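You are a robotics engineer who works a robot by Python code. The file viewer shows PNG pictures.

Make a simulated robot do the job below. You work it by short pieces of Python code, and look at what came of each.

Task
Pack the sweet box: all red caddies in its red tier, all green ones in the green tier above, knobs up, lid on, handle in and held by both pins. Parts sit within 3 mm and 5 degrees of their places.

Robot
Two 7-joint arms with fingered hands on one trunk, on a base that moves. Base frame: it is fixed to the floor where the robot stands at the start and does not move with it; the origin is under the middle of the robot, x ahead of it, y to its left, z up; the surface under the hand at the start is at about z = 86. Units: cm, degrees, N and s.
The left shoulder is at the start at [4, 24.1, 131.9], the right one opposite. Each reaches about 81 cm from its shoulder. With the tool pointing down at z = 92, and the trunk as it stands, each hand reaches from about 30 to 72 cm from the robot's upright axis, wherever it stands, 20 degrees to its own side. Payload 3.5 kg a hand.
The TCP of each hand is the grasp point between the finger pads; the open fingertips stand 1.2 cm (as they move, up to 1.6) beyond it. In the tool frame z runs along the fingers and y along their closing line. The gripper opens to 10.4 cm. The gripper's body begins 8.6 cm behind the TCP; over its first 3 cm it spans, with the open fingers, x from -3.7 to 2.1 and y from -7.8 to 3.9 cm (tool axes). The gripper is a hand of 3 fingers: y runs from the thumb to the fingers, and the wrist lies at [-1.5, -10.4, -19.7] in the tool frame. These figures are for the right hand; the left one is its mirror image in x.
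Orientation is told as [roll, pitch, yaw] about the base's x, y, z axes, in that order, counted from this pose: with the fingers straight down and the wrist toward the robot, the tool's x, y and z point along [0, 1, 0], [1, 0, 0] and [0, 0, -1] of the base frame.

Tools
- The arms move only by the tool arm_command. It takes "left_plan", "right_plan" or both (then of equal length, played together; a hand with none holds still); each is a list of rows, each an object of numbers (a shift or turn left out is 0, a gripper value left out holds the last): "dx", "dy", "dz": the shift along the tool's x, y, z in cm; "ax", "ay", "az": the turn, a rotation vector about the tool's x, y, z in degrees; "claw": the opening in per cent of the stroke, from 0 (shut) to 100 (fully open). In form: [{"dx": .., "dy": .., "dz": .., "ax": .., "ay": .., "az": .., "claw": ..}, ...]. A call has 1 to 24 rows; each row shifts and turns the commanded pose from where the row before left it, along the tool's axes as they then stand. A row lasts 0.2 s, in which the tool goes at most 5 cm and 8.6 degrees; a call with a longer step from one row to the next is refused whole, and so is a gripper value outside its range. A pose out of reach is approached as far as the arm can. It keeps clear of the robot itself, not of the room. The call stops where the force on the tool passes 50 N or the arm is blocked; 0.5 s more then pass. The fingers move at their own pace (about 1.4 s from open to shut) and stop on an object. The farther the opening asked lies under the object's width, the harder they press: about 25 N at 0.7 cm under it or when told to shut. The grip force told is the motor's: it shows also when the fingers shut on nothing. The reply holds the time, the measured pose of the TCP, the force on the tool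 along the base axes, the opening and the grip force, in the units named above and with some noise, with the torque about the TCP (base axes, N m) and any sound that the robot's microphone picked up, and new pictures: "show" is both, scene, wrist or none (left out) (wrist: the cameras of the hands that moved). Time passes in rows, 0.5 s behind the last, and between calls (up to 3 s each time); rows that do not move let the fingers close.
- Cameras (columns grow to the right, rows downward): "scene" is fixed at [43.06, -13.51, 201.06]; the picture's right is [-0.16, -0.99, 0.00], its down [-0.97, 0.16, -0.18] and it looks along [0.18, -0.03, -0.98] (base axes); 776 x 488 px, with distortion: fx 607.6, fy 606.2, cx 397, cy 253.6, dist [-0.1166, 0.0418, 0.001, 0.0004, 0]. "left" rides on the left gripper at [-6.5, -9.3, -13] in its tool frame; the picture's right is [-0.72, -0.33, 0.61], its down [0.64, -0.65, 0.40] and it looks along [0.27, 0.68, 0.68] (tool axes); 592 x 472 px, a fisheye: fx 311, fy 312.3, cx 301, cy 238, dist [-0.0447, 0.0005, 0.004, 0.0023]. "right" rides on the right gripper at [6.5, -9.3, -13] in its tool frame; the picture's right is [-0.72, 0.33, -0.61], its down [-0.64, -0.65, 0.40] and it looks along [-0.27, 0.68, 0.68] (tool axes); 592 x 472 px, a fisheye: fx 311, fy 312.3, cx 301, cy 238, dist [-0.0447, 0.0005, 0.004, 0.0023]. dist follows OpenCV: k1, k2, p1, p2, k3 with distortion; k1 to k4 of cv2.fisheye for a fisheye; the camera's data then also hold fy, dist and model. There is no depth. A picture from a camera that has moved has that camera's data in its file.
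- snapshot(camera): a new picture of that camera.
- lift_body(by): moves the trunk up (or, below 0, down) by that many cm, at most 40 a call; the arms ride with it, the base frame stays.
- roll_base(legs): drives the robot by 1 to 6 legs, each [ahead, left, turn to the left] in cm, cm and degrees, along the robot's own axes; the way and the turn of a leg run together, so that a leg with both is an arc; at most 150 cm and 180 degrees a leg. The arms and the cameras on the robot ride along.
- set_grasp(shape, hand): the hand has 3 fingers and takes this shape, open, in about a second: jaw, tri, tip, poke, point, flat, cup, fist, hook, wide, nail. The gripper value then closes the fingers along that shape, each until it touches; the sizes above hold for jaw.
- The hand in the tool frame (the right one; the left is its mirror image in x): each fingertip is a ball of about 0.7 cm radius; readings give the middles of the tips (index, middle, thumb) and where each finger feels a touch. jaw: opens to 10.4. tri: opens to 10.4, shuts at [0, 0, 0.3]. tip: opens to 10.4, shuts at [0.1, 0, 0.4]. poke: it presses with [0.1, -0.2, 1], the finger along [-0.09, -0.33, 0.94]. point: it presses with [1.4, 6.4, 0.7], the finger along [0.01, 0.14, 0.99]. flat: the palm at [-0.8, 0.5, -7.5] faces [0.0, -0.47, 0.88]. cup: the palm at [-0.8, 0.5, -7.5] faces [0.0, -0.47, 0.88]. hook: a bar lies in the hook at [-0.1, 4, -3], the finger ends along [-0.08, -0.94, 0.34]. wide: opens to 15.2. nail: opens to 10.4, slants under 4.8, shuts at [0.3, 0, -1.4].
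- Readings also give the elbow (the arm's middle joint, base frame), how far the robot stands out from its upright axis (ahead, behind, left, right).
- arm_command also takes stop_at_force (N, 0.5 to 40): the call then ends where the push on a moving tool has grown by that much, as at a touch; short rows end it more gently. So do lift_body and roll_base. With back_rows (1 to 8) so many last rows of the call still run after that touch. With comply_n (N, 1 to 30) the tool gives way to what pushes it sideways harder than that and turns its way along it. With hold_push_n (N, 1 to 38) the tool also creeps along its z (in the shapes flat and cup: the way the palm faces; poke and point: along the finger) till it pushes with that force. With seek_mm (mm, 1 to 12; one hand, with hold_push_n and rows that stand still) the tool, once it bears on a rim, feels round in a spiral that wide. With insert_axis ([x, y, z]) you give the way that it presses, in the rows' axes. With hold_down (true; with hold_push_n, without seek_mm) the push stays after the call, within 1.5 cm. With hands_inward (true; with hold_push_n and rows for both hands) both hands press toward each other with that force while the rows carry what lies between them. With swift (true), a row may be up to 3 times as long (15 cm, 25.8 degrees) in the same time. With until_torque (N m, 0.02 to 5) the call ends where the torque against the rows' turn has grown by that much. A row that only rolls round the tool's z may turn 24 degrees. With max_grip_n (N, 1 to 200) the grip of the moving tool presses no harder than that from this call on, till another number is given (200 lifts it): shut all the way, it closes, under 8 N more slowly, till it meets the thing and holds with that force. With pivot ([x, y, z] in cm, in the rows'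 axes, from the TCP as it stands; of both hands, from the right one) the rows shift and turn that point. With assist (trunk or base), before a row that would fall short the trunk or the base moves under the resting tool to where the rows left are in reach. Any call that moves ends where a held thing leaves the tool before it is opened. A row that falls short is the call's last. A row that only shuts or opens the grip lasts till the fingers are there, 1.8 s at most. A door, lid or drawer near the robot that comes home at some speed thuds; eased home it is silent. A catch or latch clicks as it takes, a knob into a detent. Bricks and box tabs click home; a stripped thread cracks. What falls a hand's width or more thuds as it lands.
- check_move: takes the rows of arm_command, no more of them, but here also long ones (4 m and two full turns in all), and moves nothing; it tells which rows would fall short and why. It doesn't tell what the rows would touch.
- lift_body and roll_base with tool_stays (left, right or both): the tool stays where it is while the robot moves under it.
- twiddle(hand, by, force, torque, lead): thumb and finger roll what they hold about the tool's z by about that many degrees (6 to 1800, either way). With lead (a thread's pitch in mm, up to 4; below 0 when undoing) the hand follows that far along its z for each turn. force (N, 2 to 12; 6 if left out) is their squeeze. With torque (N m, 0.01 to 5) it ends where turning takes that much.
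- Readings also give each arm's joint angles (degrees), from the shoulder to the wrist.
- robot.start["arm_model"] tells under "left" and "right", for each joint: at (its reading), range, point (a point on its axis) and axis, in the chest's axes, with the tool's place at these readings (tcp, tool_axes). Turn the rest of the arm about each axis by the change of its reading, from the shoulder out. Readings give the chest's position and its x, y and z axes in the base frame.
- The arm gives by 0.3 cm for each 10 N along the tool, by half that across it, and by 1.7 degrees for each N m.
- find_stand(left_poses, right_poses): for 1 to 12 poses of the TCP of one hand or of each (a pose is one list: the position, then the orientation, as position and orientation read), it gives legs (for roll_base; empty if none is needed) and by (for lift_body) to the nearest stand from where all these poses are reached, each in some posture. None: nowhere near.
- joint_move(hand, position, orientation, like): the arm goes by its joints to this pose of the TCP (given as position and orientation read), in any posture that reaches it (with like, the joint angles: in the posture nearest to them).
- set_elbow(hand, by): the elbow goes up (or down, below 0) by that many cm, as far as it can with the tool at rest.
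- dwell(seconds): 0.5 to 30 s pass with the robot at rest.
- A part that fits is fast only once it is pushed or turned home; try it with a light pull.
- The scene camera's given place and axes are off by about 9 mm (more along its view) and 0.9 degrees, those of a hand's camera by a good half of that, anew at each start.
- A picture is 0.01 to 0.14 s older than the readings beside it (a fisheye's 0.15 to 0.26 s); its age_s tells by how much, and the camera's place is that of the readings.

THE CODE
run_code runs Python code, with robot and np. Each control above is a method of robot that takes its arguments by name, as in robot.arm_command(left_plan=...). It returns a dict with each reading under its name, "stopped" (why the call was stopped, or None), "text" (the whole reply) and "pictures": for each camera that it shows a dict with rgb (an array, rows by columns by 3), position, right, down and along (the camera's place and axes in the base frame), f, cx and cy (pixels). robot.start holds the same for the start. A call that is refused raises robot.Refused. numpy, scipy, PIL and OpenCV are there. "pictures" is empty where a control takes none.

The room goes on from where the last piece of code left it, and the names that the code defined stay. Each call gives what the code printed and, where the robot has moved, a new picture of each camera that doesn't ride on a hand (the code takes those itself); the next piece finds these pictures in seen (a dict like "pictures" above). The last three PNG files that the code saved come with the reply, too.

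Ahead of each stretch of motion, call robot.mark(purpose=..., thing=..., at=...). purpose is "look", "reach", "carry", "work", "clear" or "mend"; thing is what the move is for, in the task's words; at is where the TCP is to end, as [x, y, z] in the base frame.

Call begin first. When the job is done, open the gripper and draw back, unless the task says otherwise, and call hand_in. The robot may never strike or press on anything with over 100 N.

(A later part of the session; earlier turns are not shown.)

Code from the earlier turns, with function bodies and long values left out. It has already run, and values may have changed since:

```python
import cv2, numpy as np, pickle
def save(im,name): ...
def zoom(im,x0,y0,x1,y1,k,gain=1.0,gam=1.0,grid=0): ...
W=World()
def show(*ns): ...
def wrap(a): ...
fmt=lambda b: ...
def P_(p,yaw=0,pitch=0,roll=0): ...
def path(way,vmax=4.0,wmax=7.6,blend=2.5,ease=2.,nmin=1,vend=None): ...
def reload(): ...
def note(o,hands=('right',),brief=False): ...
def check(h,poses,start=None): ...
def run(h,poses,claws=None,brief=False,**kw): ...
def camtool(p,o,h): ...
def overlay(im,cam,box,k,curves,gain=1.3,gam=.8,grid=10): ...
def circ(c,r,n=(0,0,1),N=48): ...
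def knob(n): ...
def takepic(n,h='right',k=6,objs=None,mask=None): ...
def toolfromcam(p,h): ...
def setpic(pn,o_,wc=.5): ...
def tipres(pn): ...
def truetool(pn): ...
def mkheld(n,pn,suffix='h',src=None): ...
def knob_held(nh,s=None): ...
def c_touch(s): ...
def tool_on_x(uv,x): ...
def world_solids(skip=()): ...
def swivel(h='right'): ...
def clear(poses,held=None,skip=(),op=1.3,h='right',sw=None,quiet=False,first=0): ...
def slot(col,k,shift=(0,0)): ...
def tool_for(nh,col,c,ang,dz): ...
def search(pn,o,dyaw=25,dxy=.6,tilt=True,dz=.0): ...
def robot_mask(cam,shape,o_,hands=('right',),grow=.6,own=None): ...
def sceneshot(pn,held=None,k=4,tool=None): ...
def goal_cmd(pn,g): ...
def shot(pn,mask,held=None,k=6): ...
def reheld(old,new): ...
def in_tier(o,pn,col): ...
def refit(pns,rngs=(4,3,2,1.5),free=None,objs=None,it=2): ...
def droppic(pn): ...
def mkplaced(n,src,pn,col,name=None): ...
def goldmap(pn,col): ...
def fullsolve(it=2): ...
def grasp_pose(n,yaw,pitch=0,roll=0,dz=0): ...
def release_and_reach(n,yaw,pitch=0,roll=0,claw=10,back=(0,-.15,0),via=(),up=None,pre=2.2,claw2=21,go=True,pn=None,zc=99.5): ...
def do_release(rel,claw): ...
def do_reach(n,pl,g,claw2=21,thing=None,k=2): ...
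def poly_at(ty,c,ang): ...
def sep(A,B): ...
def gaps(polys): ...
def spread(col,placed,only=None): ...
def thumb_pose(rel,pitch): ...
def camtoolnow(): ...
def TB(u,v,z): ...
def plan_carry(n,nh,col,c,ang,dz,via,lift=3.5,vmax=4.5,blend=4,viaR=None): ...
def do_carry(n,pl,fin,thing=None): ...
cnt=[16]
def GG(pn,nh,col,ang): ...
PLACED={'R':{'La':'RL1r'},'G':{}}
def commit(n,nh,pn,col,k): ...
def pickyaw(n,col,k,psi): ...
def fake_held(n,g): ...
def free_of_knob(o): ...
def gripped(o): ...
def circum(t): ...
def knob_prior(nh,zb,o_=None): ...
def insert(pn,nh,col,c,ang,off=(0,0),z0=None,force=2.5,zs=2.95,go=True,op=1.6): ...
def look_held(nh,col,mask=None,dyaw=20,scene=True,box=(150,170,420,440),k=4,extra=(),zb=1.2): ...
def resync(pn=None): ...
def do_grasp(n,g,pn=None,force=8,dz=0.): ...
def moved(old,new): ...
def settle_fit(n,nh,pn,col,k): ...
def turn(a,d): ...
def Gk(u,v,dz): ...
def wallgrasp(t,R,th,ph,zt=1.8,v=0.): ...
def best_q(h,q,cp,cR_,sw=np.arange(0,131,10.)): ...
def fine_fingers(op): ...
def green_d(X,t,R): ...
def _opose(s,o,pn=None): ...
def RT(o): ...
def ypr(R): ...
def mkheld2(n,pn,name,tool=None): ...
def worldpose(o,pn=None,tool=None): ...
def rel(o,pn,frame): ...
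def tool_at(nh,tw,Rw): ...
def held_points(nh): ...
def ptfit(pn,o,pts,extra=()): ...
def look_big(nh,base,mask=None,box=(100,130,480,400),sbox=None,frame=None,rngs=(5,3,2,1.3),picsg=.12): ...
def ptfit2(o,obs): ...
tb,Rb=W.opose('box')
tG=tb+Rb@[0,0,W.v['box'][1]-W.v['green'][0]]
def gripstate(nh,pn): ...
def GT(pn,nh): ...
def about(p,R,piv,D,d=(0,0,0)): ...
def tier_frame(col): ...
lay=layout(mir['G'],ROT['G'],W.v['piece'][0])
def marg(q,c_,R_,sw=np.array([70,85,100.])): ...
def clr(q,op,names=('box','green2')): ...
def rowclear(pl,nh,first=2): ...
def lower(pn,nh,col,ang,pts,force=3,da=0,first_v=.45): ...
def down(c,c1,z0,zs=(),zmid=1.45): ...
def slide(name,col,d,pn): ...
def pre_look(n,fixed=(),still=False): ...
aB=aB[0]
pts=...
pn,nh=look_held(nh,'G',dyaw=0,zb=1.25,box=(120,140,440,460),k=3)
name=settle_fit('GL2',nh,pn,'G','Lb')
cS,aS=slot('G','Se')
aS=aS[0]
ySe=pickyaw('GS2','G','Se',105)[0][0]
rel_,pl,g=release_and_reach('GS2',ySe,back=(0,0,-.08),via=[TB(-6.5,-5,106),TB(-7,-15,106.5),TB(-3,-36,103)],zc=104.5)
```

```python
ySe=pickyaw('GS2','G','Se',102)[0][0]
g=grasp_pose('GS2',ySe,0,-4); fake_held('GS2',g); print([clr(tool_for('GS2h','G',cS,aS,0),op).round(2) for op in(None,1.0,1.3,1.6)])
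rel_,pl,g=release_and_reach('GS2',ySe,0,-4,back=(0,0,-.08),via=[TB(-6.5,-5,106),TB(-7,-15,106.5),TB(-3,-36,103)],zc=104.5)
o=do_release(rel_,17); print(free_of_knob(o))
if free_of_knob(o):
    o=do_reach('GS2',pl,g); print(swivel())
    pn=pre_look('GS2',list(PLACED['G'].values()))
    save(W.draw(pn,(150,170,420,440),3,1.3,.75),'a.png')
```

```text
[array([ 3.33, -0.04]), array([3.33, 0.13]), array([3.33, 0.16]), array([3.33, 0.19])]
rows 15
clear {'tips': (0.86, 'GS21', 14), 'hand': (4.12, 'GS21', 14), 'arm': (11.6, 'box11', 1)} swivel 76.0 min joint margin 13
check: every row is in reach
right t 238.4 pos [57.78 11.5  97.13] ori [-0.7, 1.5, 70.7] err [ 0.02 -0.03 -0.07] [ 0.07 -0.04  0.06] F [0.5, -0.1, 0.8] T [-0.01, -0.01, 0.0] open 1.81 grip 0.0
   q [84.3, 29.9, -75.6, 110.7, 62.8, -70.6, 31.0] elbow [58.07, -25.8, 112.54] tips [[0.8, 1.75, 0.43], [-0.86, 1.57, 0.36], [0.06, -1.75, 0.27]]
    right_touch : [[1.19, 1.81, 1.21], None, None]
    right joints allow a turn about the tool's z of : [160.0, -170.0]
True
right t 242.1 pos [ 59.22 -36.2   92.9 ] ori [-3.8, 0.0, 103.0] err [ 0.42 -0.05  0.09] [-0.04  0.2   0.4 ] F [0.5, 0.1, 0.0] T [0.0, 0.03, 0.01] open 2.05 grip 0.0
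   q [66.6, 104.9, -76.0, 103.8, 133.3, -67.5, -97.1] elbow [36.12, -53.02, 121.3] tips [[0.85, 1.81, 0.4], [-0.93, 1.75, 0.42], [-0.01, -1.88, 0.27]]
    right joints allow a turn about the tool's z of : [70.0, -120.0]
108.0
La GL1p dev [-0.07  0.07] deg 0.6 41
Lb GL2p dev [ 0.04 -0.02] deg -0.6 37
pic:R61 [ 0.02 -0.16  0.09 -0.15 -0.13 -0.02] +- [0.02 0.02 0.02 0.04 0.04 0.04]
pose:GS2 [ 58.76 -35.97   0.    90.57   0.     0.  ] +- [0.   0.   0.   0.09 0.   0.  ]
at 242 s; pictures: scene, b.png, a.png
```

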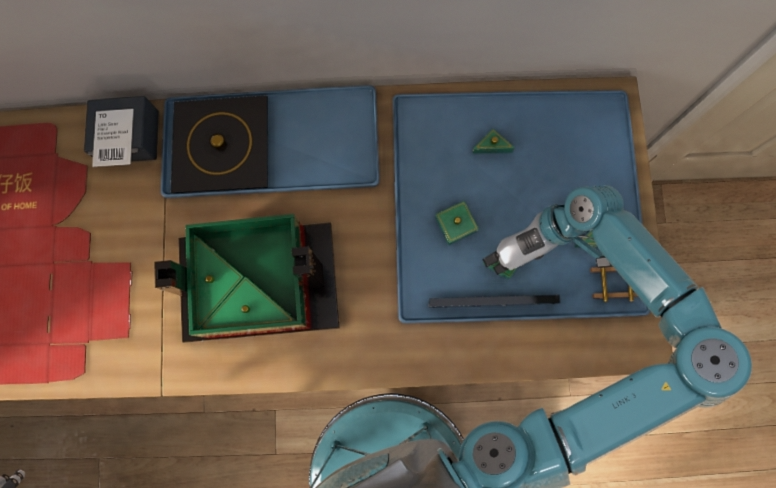

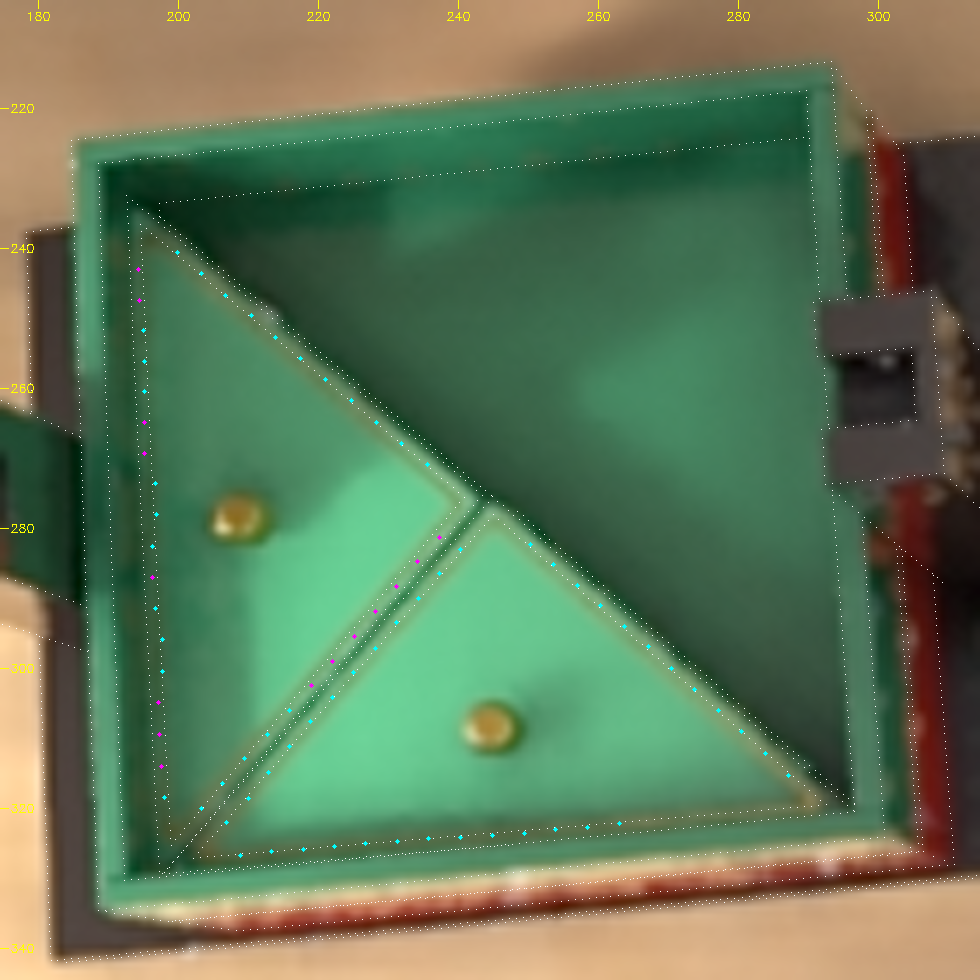

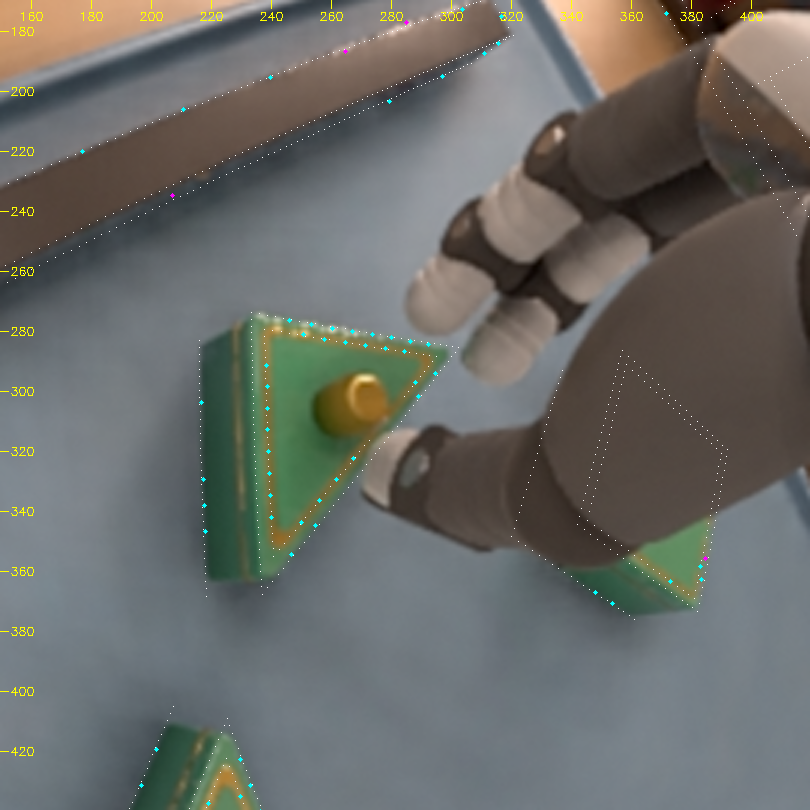

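```python
o=do_grasp('GS2',g,pn); print(gripped(o))
nh='GS2h'
pl,hov=plan_carry('GS2',nh,'G',cS+[-.7,-.9],aS,5.3,[TB(4,-32,102.5),TB(9.5,-14,105),TB(7.5,-2,105)],lift=4.5)
m=rowclear(pl,nh); c=check('right',pl)
if m>1.5 and gripped(o) and 'every row' in c['text']:
    o=do_carry('GS2',pl,tool_for(nh,'G',cS,aS,0)[0]); print(swivel())
    pn,nh=look_held(nh,'G',dyaw=15)
```

```text
resync [0.34 0.01 0.17]
right t 244.4 pos [ 58.79 -36.25  90.42] ori [-4.2, 0.1, 102.4] err [-0.01 -0.11 -0.19] [-0.05 -0.22 -0.2 ] F [0.1, -1.2, 1.9] T [-0.01, -0.01, -0.01] open 0.49 grip 8.6
   q [65.3, 104.5, -79.5, 104.0, 133.5, -62.9, -99.8] elbow [36.38, -53.13, 120.72] tips [[0.92, 1.05, 0.38], [-0.92, 0.97, 0.37], [0.0, -0.95, 0.28]]
    left_mean force : [-0.09, 0.08, 0.21]
    right_mean force : [-0.03, -0.02, 1.55]
    right_touch : [[0.83, 0.71, 0.57], [-0.42, 0.74, 0.28], [-0.01, -0.49, 0.38]]
    right joints allow a turn about the tool's z of : [110.0, -120.0]
True
rows 16 hover [ 70.87  14.07 102.46] [-4.   -0.   97.65]
clear {'tips': (3.66, 'green21', 15), 'hand': (4.27, 'box8', 15), 'held': (1.04, 'green21', 15), 'arm': (13.76, 'box12', 15)} swivel 110.0 min joint margin 21
check: every row is in reach
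[(3.88, 'GSq0'), (4.14, 'GSq1'), (5.88, 'GSq1'), (7.48, 'GSq1'), (8.34, 'GSq1'), (8.94, 'box10'), (6.67, 'green22'), (3.6, 'green21'), (3.12, 'green21'), (3.15, 'green22'), (3.13, 'green21'), (2.9, 'green21'), (1.74, 'green21'), (1.04, 'green21')]
check: every row is in reach
right t 248.1 pos [ 70.63  13.88 102.27] ori [-4.1, 0.0, 97.5] err [-0.24 -0.19 -0.19] [ 0.01 -0.1  -0.15] F [0.1, -0.2, -0.8] T [-0.01, 0.02, 0.03] open 0.34 grip 7.4
   q [93.2, 19.4, -71.9, 64.5, 95.4, -69.3, -35.0] elbow [58.45, -20.08, 116.79] tips [[0.92, 1.05, 0.38], [-0.92, 0.97, 0.37], [0.0, -0.95, 0.28]]
    right_touch : [[0.53, 0.56, 0.44], [-0.5, 0.77, 0.28], [0.03, -0.44, 0.35]]
    right joints allow a turn about the tool's z of : [150.0, -30.0]
right t 248.6 pos [ 70.64  13.88 102.25] ori [-4.1, -0.1, 97.5] err [-0.23 -0.19 -0.21] [ 0.11 -0.09 -0.15] F [-0.5, -0.9, 0.2] T [-0.04, -0.02, -0.04] open 0.34 grip 8.3
    left_mean force : [0.43, 0.25, -0.22]
    right_mean force : [-0.09, 0.27, -0.78]
    right_touch : [[0.6, 0.64, 0.49], [-0.49, 0.69, 0.29], [-0.09, -0.41, 0.31]]
74.0
search (np.float64(2.11), array([ 0.14, -0.07, -0.03,  0.25,  0.98,  3.04]))
pic:R62 [ 0.02 -0.06  0.08 -0.    0.01 -0.26] +- [0.02 0.01 0.01 0.03 0.05 0.03]
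pose:GS2h62 [  0.15   0.17  -3.81 -11.76   2.71   2.18] +- [0.08 0.03 0.06 0.9  0.89 1.12]
in tier [6.88 3.63 5.08] 90.15 [-1.94 -1.98] knob [0.01 0.28 0.37] n 34
at 249 s; pictures: scene, a.png
```

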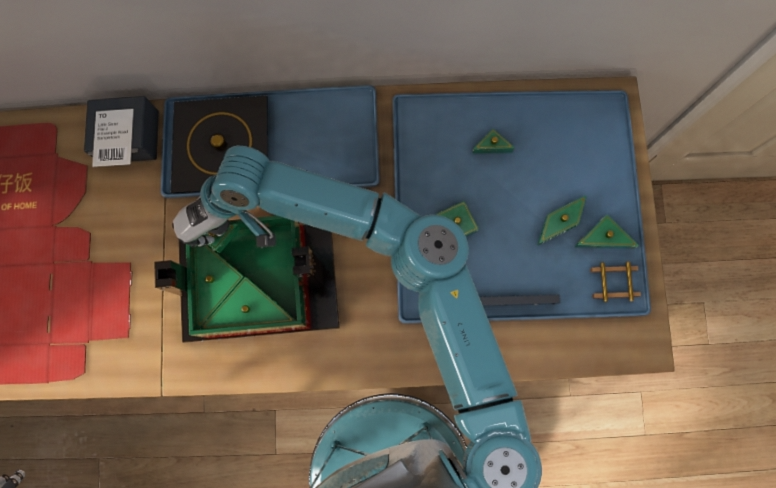

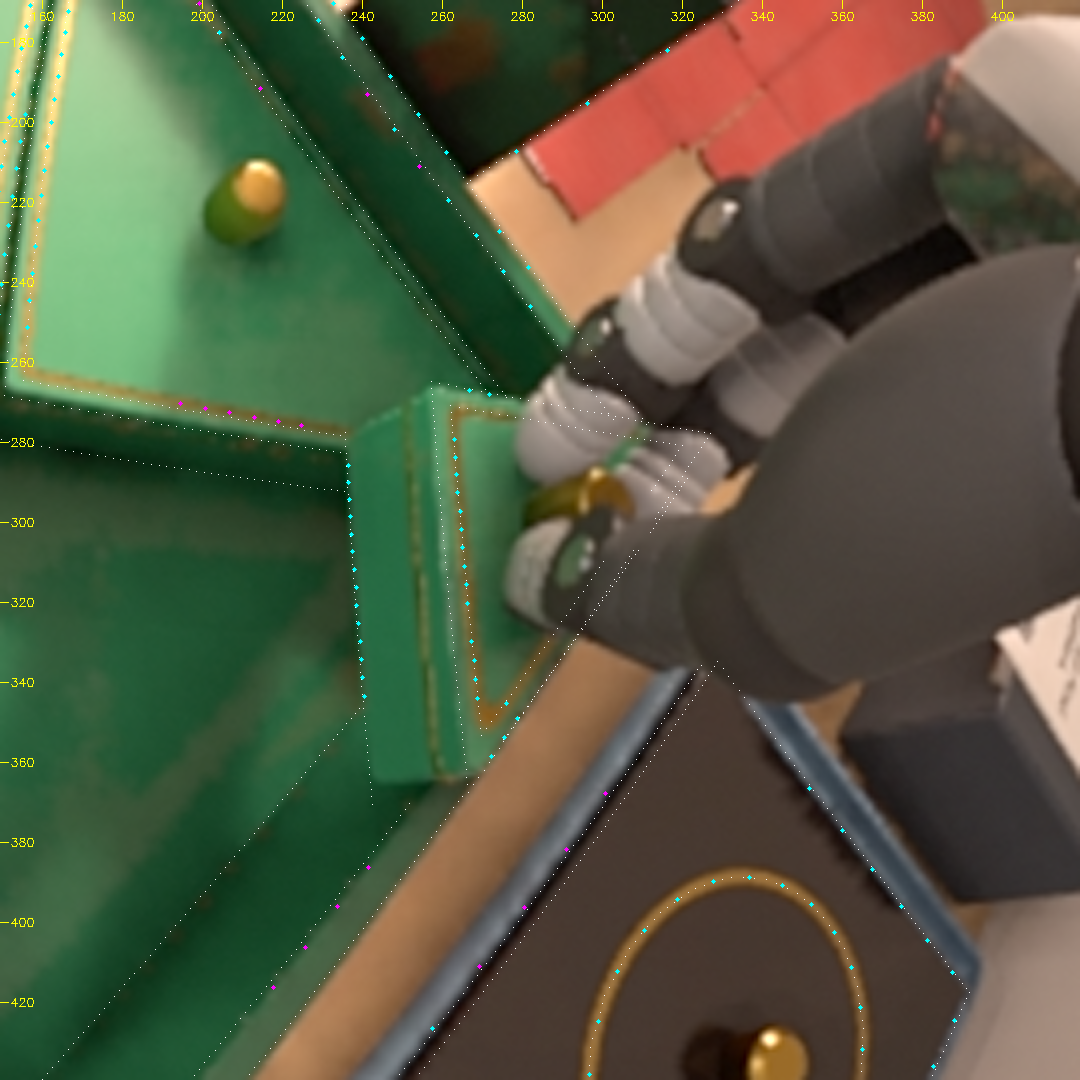

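```python
print([clr(tool_for(nh,'G',cS,aS,0),op).round(2) for op in(None,1.0,1.3,1.6)])
c=cS+[-.06,-.04]
o=lower(pn,nh,'G',aS,[(*(c+[-.55,-1.0]),4.6)]+[(*(c+[-.55,-1.0]),z) for z in(4.1,3.6,3.1,2.6,2.1,1.6)]+[(*(c+np.array([-.55,-1.0])*f),z) for f,z in((.85,1.15),(.6,.75),(.35,.5),(.15,.38),(0,.3),(0,.17),(0,.05),(0,-.07),(0,-.19),(0,-.31),(0,-.43))])
pn,nh=look_held(nh,'G',dyaw=0,zb=1.28)
```

```text
[array([ 3.25, -0.05]), array([3.26, 0.11]), array([3.25, 0.14]), array([3.23, 0.17])]
right t 252.7 pos [71.45 14.78 97.27] ori [-2.8, -2.0, 97.5] err [-0.17  0.06  0.32] [-0.27 -0.37  0.06] F [-0.3, 0.5, 0.0] T [0.04, 0.02, -0.02] open 0.38 grip 7.7
    right_touch : [[0.58, 0.58, 0.44], [-0.43, 0.57, 0.34], [0.12, -0.52, 0.39]]
    right joints allow a turn about the tool's z of : [150.0, -20.0]
    stopped in row 18 (right hand) : the force on the tool changed by as much as was asked; the commanded pose now lies on the row's line, as far along as the tool got
   STOPPED: stopped in row 18 (right hand): the force on the tool changed by as much as was asked; the commanded pose now lies on the row's line, as far along as the tool got
right t 253.2 pos [71.46 14.78 97.26] ori [-2.8, -2.0, 97.5] err [ 0.01  0.   -0.01] [0. 0. 0.] F [0.0, 0.9, -0.6] T [0.03, 0.03, -0.01] open 0.46 grip 7.6
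    left_mean force : [0.29, -0.28, -0.17]
    right_mean force : [0.22, -0.09, 0.09]
    right_touch : [[0.61, 0.57, 0.3], [-0.53, 0.63, 0.3], [0.19, -0.47, 0.25]]
pic:R63 [-0.01 -0.07  0.09 -0.01 -0.21 -0.16] +- [0.02 0.01 0.01 0.03 0.06 0.03]
pose:GS2h63 [  0.01   0.14  -3.8  -15.03   2.69   3.54] +- [0.12 0.12 0.06 0.81 2.07 1.53]
in tier [7.49 4.32 0.09] 86.88 [-1.69 -0.46] knob [-0.02  0.22  0.37] n 22
at 253 s; pictures: scene, a.png
```

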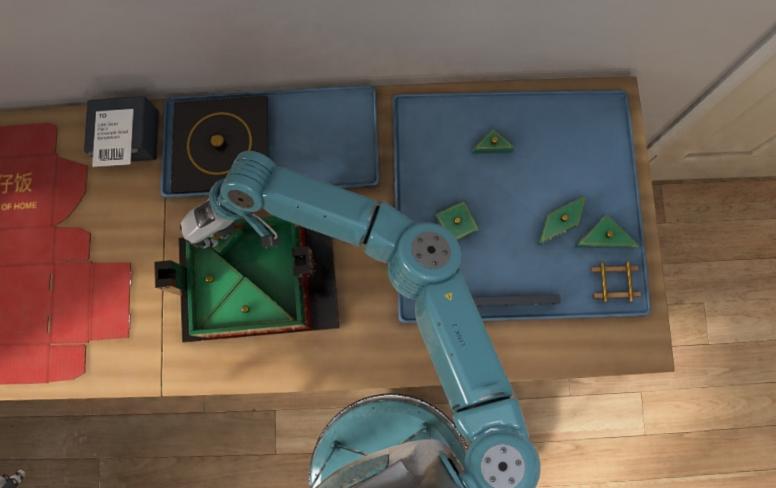

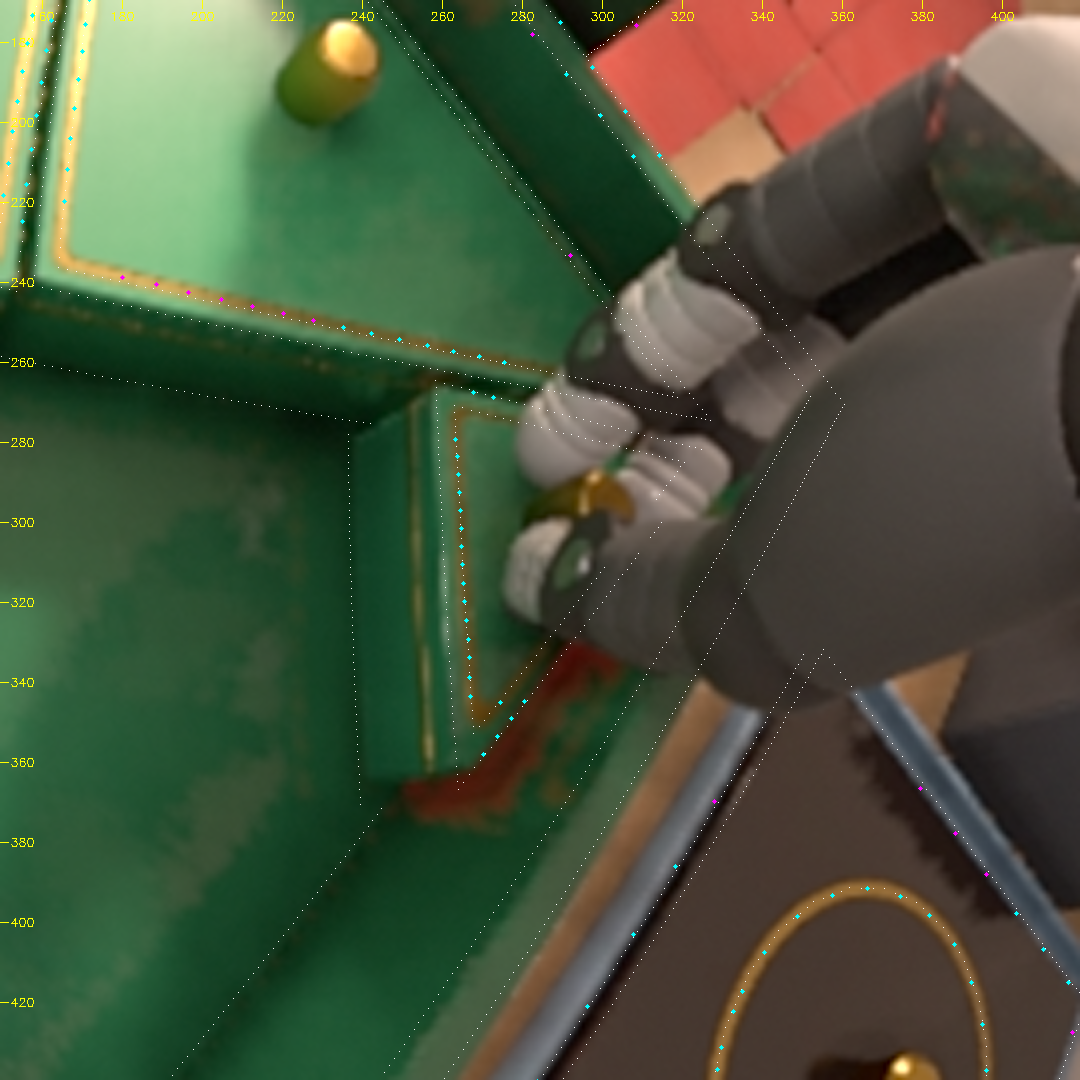

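```python
save(W.draw(pn,(0,0,592,472),2,1.4,.75),'a.png'); save(W.draw('R62',(0,0,592,472),2,1.4,.75),'b.png'); save(W.draw(pn,(200,320,380,472),6,1.6,.75),'c.png')
```

```text
at 253 s; pictures: a.png, b.png, c.png
```

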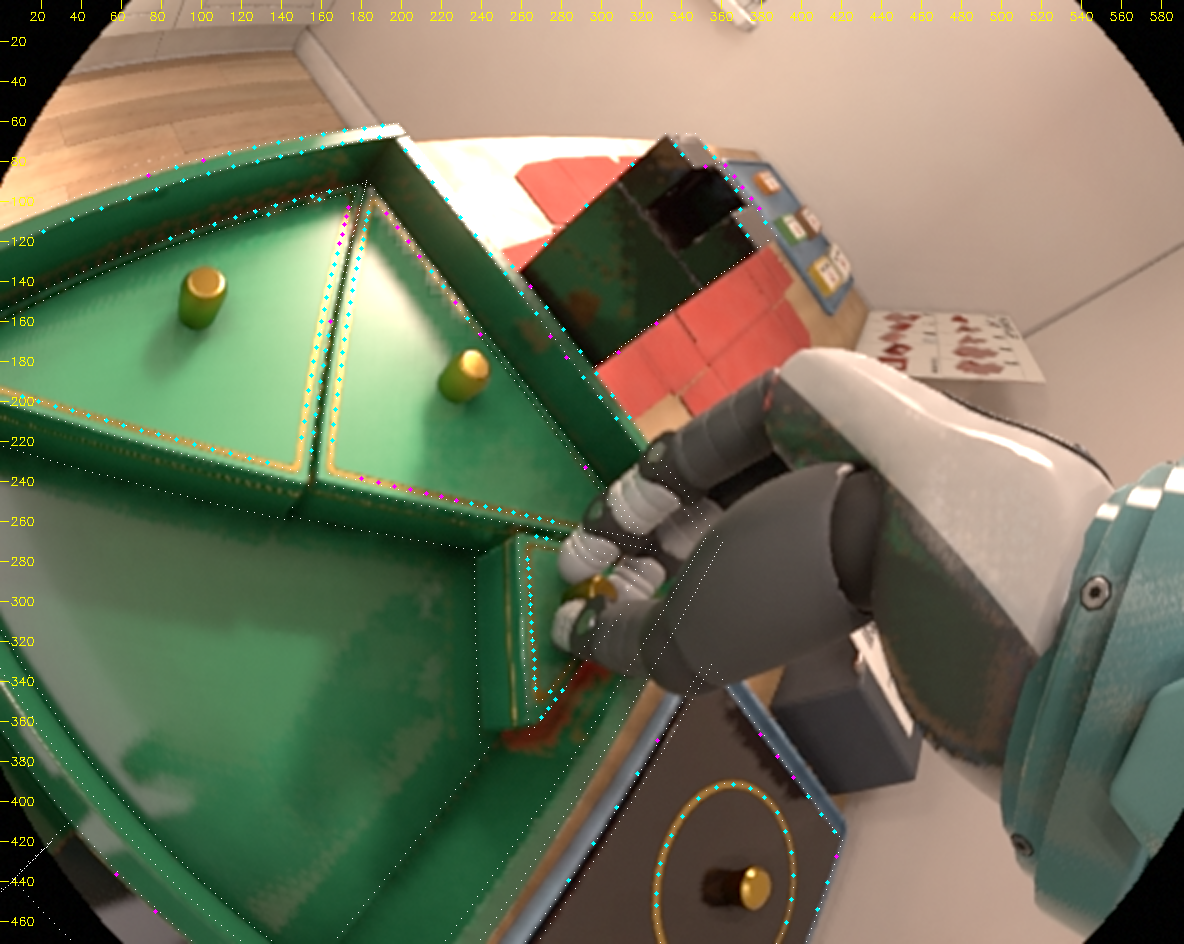

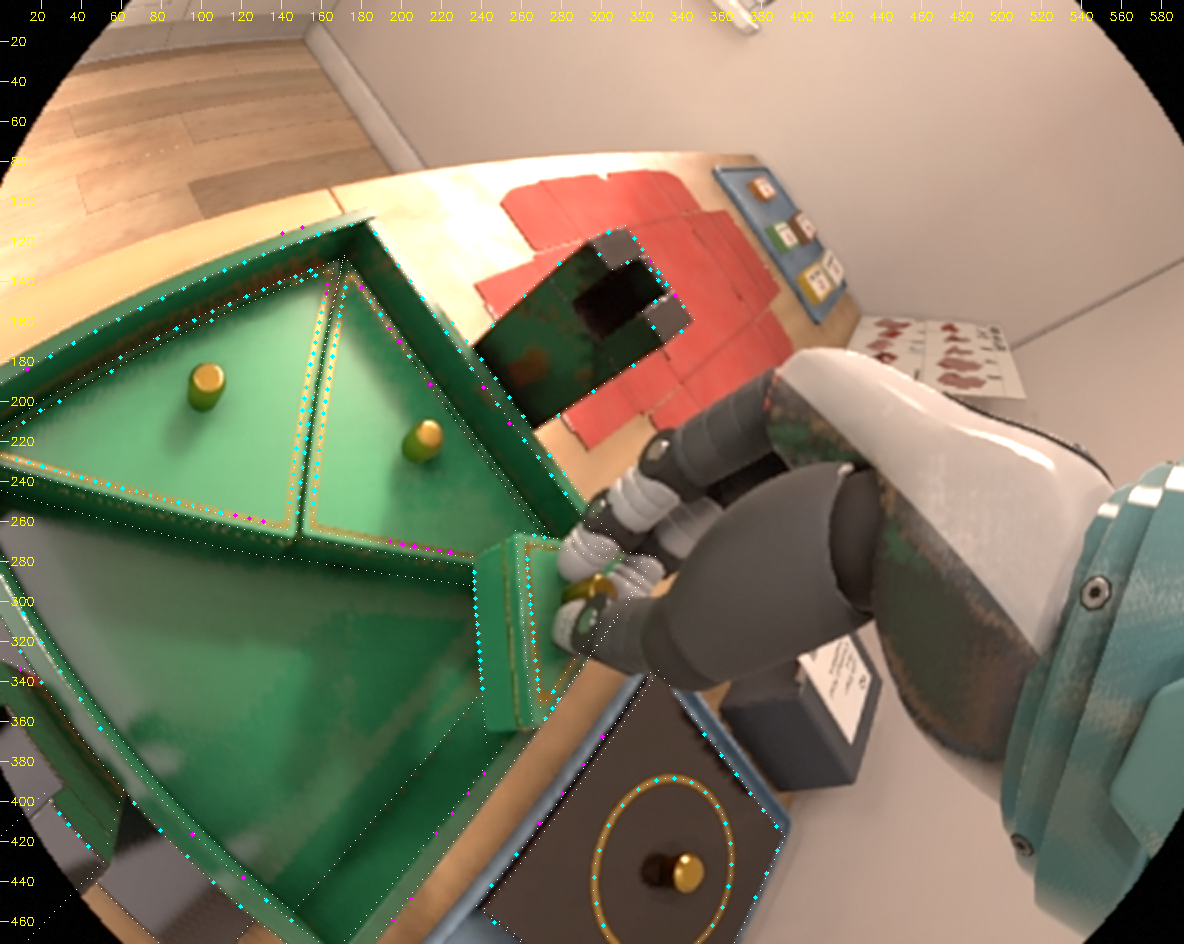

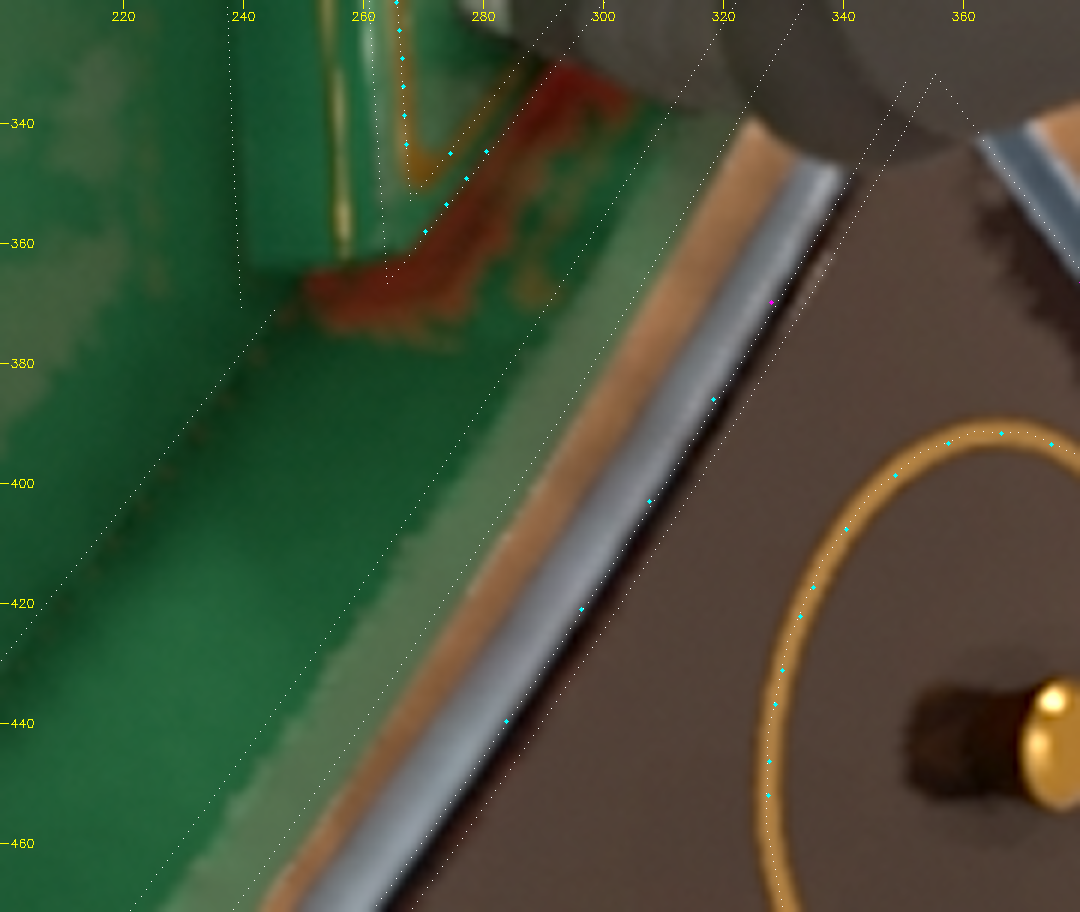

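```python
pics=['R56','R57','R59','R60','R62','R63']
for k in [k for k in W.obs if k[1] in('GL1p','GL2p') and k[0] not in('R62','R63','S61')]: del W.obs[k]
W.sg['pose:green2'][:]=[.3,.3,.2,1,1,1]
fr=['pic:'+p for p in pics]+['pose:green2','pose:GL1p','pose:GL2p']
for rng in(4,3,2,1.3):
    W.rob=max(1.5,rng*1.5 if rng>2 else 0)
    for p in pics+['S61']: W.measure(p,[o_ for o_ in W.pic[p]['objs'] if o_ in('box','green2','lid') or (p in('R62','R63','S61') and o_ in('GL1p','GL2p'))],rng=rng)
    m=W.solve(fr,it=2,keys=[k for k in W.obs if k[0] in pics+['S61','S55'] and not W.obj[k[1]].get('hand')])
W.rob=1.5; print(m); show(*fr); print(rel('green2',None,(tG,Rb)), in_tier('GL1p',pn,'G')[:2], in_tier('GL2p',pn,'G')[:2])
for p in pics: print(p,{o_:round(float(np.median(np.abs(W.resid(p,o_)))),2) for (pp,o_) in W.obs if pp==p and len(W.obs[(pp,o_)]['e'])})
save(W.draw(pn,(0,60,440,472),2.5,1.4,.75),'a.png')
```

```text
0.47475636034921675
pic:R56 [-0.07  0.03  0.14  0.01  0.08  0.05] +- [0.01 0.01 0.01 0.03 0.03 0.02]
pic:R57 [-0.1  -0.09  0.13  0.1   0.   -0.02] +- [0.01 0.01 0.01 0.04 0.04 0.03]
pic:R59 [-0.16 -0.08  0.02 -0.04  0.04 -0.01] +- [0.02 0.02 0.01 0.05 0.03 0.03]
pic:R60 [-0.1  -0.06  0.17  0.03  0.07 -0.13] +- [0.02 0.02 0.01 0.05 0.04 0.03]
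pic:R62 [-0.03 -0.11  0.01 -0.03  0.15 -0.15] +- [0.02 0.02 0.01 0.03 0.04 0.02]
pic:R63 [-0.1  -0.17  0.08 -0.07 -0.01 -0.09] +- [0.02 0.01 0.01 0.03 0.04 0.02]
pose:green2 [63.8  11.13  0.08 -4.29  0.05 -0.08] +- [0.   0.   0.01 0.02 0.04 0.03]
pose:GL1p [  64.08   17.32    0.   -184.17    0.      0.  ] +- [0.01 0.01 0.   0.06 0.   0.  ]
pose:GL2p [ 57.74  11.63   0.   -94.84   0.     0.  ] +- [0.01 0.01 0.   0.05 0.   0.  ]
(array([0.02, 0.1 , 0.08]), np.float64(0.11), array([ 0.06, -0.08])) (array([-0.18,  6.2 , -0.09]), np.float64(-179.87839483629742)) (array([-6.08,  0.05, -0.07]), np.float64(-90.54577536184114))
R56 {'GS1': 1.01, 'box': 0.67, 'lid': 0.45, 'green2': 0.45, 'GL1h56': 0.46}
R57 {'box': 0.47, 'lid': 0.25, 'green2': 0.39}
R59 {'box': 1.07, 'lid': 0.37, 'green2': 0.56, 'GL2h59': 0.58}
R60 {'box': 0.6, 'lid': 0.18, 'green2': 0.43}
R62 {'box': 0.5, 'lid': 0.64, 'green2': 0.53, 'GL1p': 0.18, 'GL2p': 0.28, 'GS2h62': 0.25}
R63 {'box': 0.54, 'lid': 0.47, 'green2': 0.63, 'GL1p': 0.17, 'GL2p': 0.24, 'GS2h63': 0.24}
at 253 s; pictures: a.png
```

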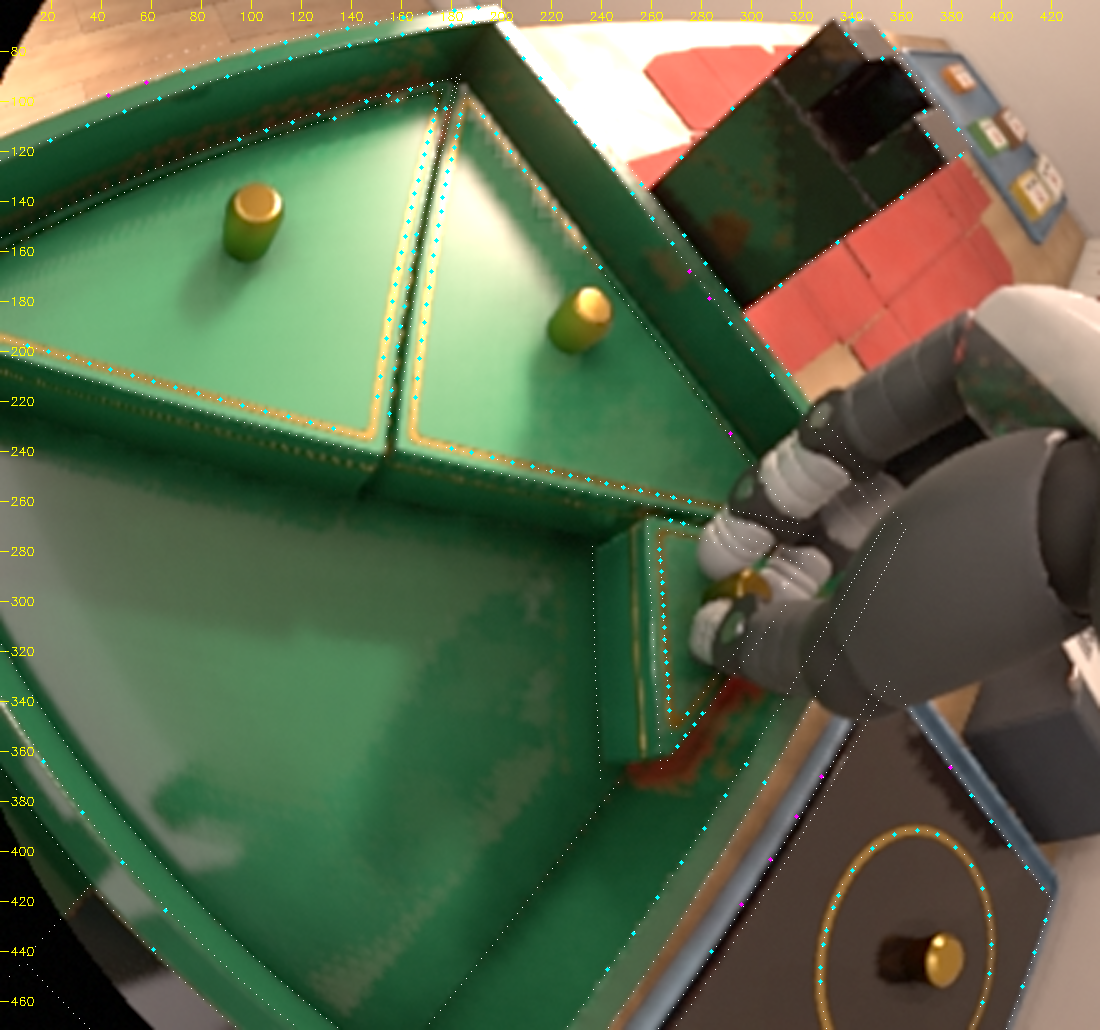

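```python
for k in [k for k in W.obs if k[1].startswith('greenh') or k[1]=='green']: del W.obs[k]
W.v['green'][0]=W.m['green'][0]=.40; W.v['pose:green2'][[2,4,5]]=0; W.m['pose:green2']=W.v['pose:green2'].copy(); W.sg['pose:green2'][:]=[.3,.3,1e-3,1,1e-3,1e-3]
tG=tb+Rb@[0,0,W.v['box'][1]-W.v['green'][0]]
fr2=fr+['gz']
for rng in(2,1.3):
    for p in pics+['S61']: W.measure(p,[o_ for o_ in W.pic[p]['objs'] if o_ in('box','green2','lid') or (p in('R62','R63','S61') and o_ in('GL1p','GL2p'))],rng=rng)
    m=W.solve(fr2,it=2,keys=[k for k in W.obs if k[0] in pics+['S61','S55'] and not W.obj[k[1]].get('hand')])
show('gz','pose:green2'); print(in_tier('GL1p',pn,'G')[:2], in_tier('GL2p',pn,'G')[:2])
refit([pn],(2,1.3),free=['pose:'+nh],objs=[nh]); print(in_tier(nh,pn,'G'))
name=settle_fit('GS2',nh,pn,'G','Se')
pls={k:in_tier(v,pn,'G') for k,v in PLACED['G'].items()}
print({k:round(v,2) for k,v in gaps({k:poly_at(lay[k][0],t[:2],y) for k,(t,y,_) in pls.items()}).items()})
save(W.draw(pn,(200,230,340,390),7,1.5,.75),'a.png')
```

```text
gz [0.49] +- [0.01]
pose:green2 [63.79 11.13  0.   -4.29  0.    0.  ] +- [0.   0.   0.   0.02 0.   0.  ]
(array([-0.17,  6.19,  0.  ]), np.float64(-179.85356667369265)) (array([-6.07,  0.04,  0.  ]), np.float64(-90.5551182316004))
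(array([7.41, 4.37, 0.09]), np.float64(86.65305868433315), array([-1.57, -0.51]))
GS2p (array([7.42, 4.53, 0.  ]), np.float64(87.65575829639292)) nominal (array([7.51, 4.51]), [90]) 19
{('La', 'far'): np.float64(0.51), ('La', 'near'): np.float64(0.15), ('La', 'left'): np.float64(-0.06), ('Lb', 'near'): np.float64(-0.01), ('Lb', 'left'): np.float64(0.26), ('Lb', 'right'): np.float64(0.4), ('Lb', 'La'): np.float64(0.08), ('Se', 'far'): np.float64(0.06), ('Se', 'left'): np.float64(0.36), ('Se', 'La'): np.float64(0.25)}
at 253 s; pictures: a.png
```

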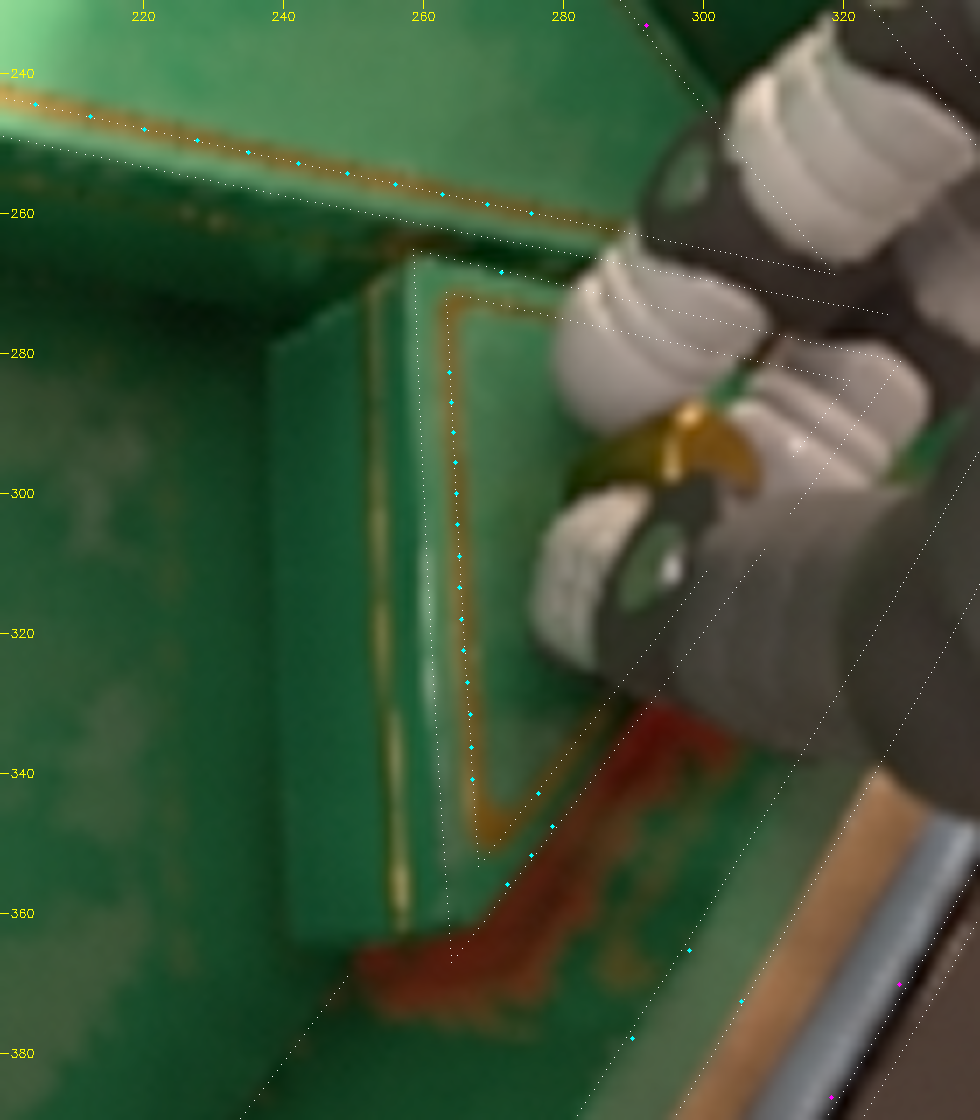

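```python
resync(pn)
yQ=[y for y,a in pickyaw('GSq','G','Q',30) if a==-45][0]; print(yQ)
rel_,pl,g=release_and_reach('GSq',yQ,back=(0.03,0,-.08),via=[TB(7.5,-2,105),TB(9.5,-14,105),TB(8,-32,102)],zc=104.5)
o=do_release(rel_,14.5); print(free_of_knob(o))
if free_of_knob(o) and abs(o['right_force'][0])<2.5:
    o=do_reach('GSq',pl,g); print(swivel())
    keep={f:W.v['pose:'+f].copy() for f in PLACED['G'].values()}
    pn=pre_look('GSq',['GS2p'])
    save(W.draw(pn,(150,170,420,440),3,1.3,.75),'a.png')
```

```text
resync [ 0.07 -0.03 -0.05]
90.6
rows 14
clear {'tips': (0.91, 'GSq1', 13), 'hand': (3.6, 'box8', 1), 'arm': (10.24, 'box13', 1)} swivel 72.0 min joint margin 31
check: every row is in reach
right t 254.6 pos [71.46 14.78 97.28] ori [-2.8, -2.0, 97.5] err [-0.03  0.03 -0.02] [ 0.01 -0.    0.01] F [-0.4, 0.5, 0.3] T [-0.03, -0.03, 0.01] open 1.29 grip 0.0
   q [87.3, 17.7, -70.9, 60.0, 94.9, -65.3, -40.3] elbow [57.82, -19.21, 113.63] tips [[0.89, 1.55, 0.55], [-0.91, 1.38, 0.39], [-0.01, -1.5, 0.28]]
    right joints allow a turn about the tool's z of : [150.0, -20.0]
True
right t 257.8 pos [ 68.19 -28.61  92.72] ori [0.3, -0.2, 90.8] err [-0.14 -0.06 -0.08] [0.2 0.3 0.2] F [0.4, -0.1, 0.1] T [-0.04, -0.01, 0.04] open 2.08 grip 0.1
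   q [62.8, 84.3, -62.4, 91.2, 122.0, -67.7, -71.8] elbow [44.2, -49.48, 115.95] tips [[0.87, 1.74, 0.41], [-0.89, 1.82, 0.4], [-0.02, -1.98, 0.31]]
    right joints allow a turn about the tool's z of : [200.0, -130.0]
92.0
Se GS2p dev [-0.12 -0.14] deg -1.6 18
pic:R64 [ 0.01 -0.06  0.01 -0.14  0.01  0.03] +- [0.02 0.02 0.01 0.03 0.04 0.03]
pose:GSq [ 68.3  -28.38   0.    15.49   0.     0.  ] +- [0.   0.   0.   0.07 0.   0.  ]
at 258 s; pictures: scene, b.png, a.png
```

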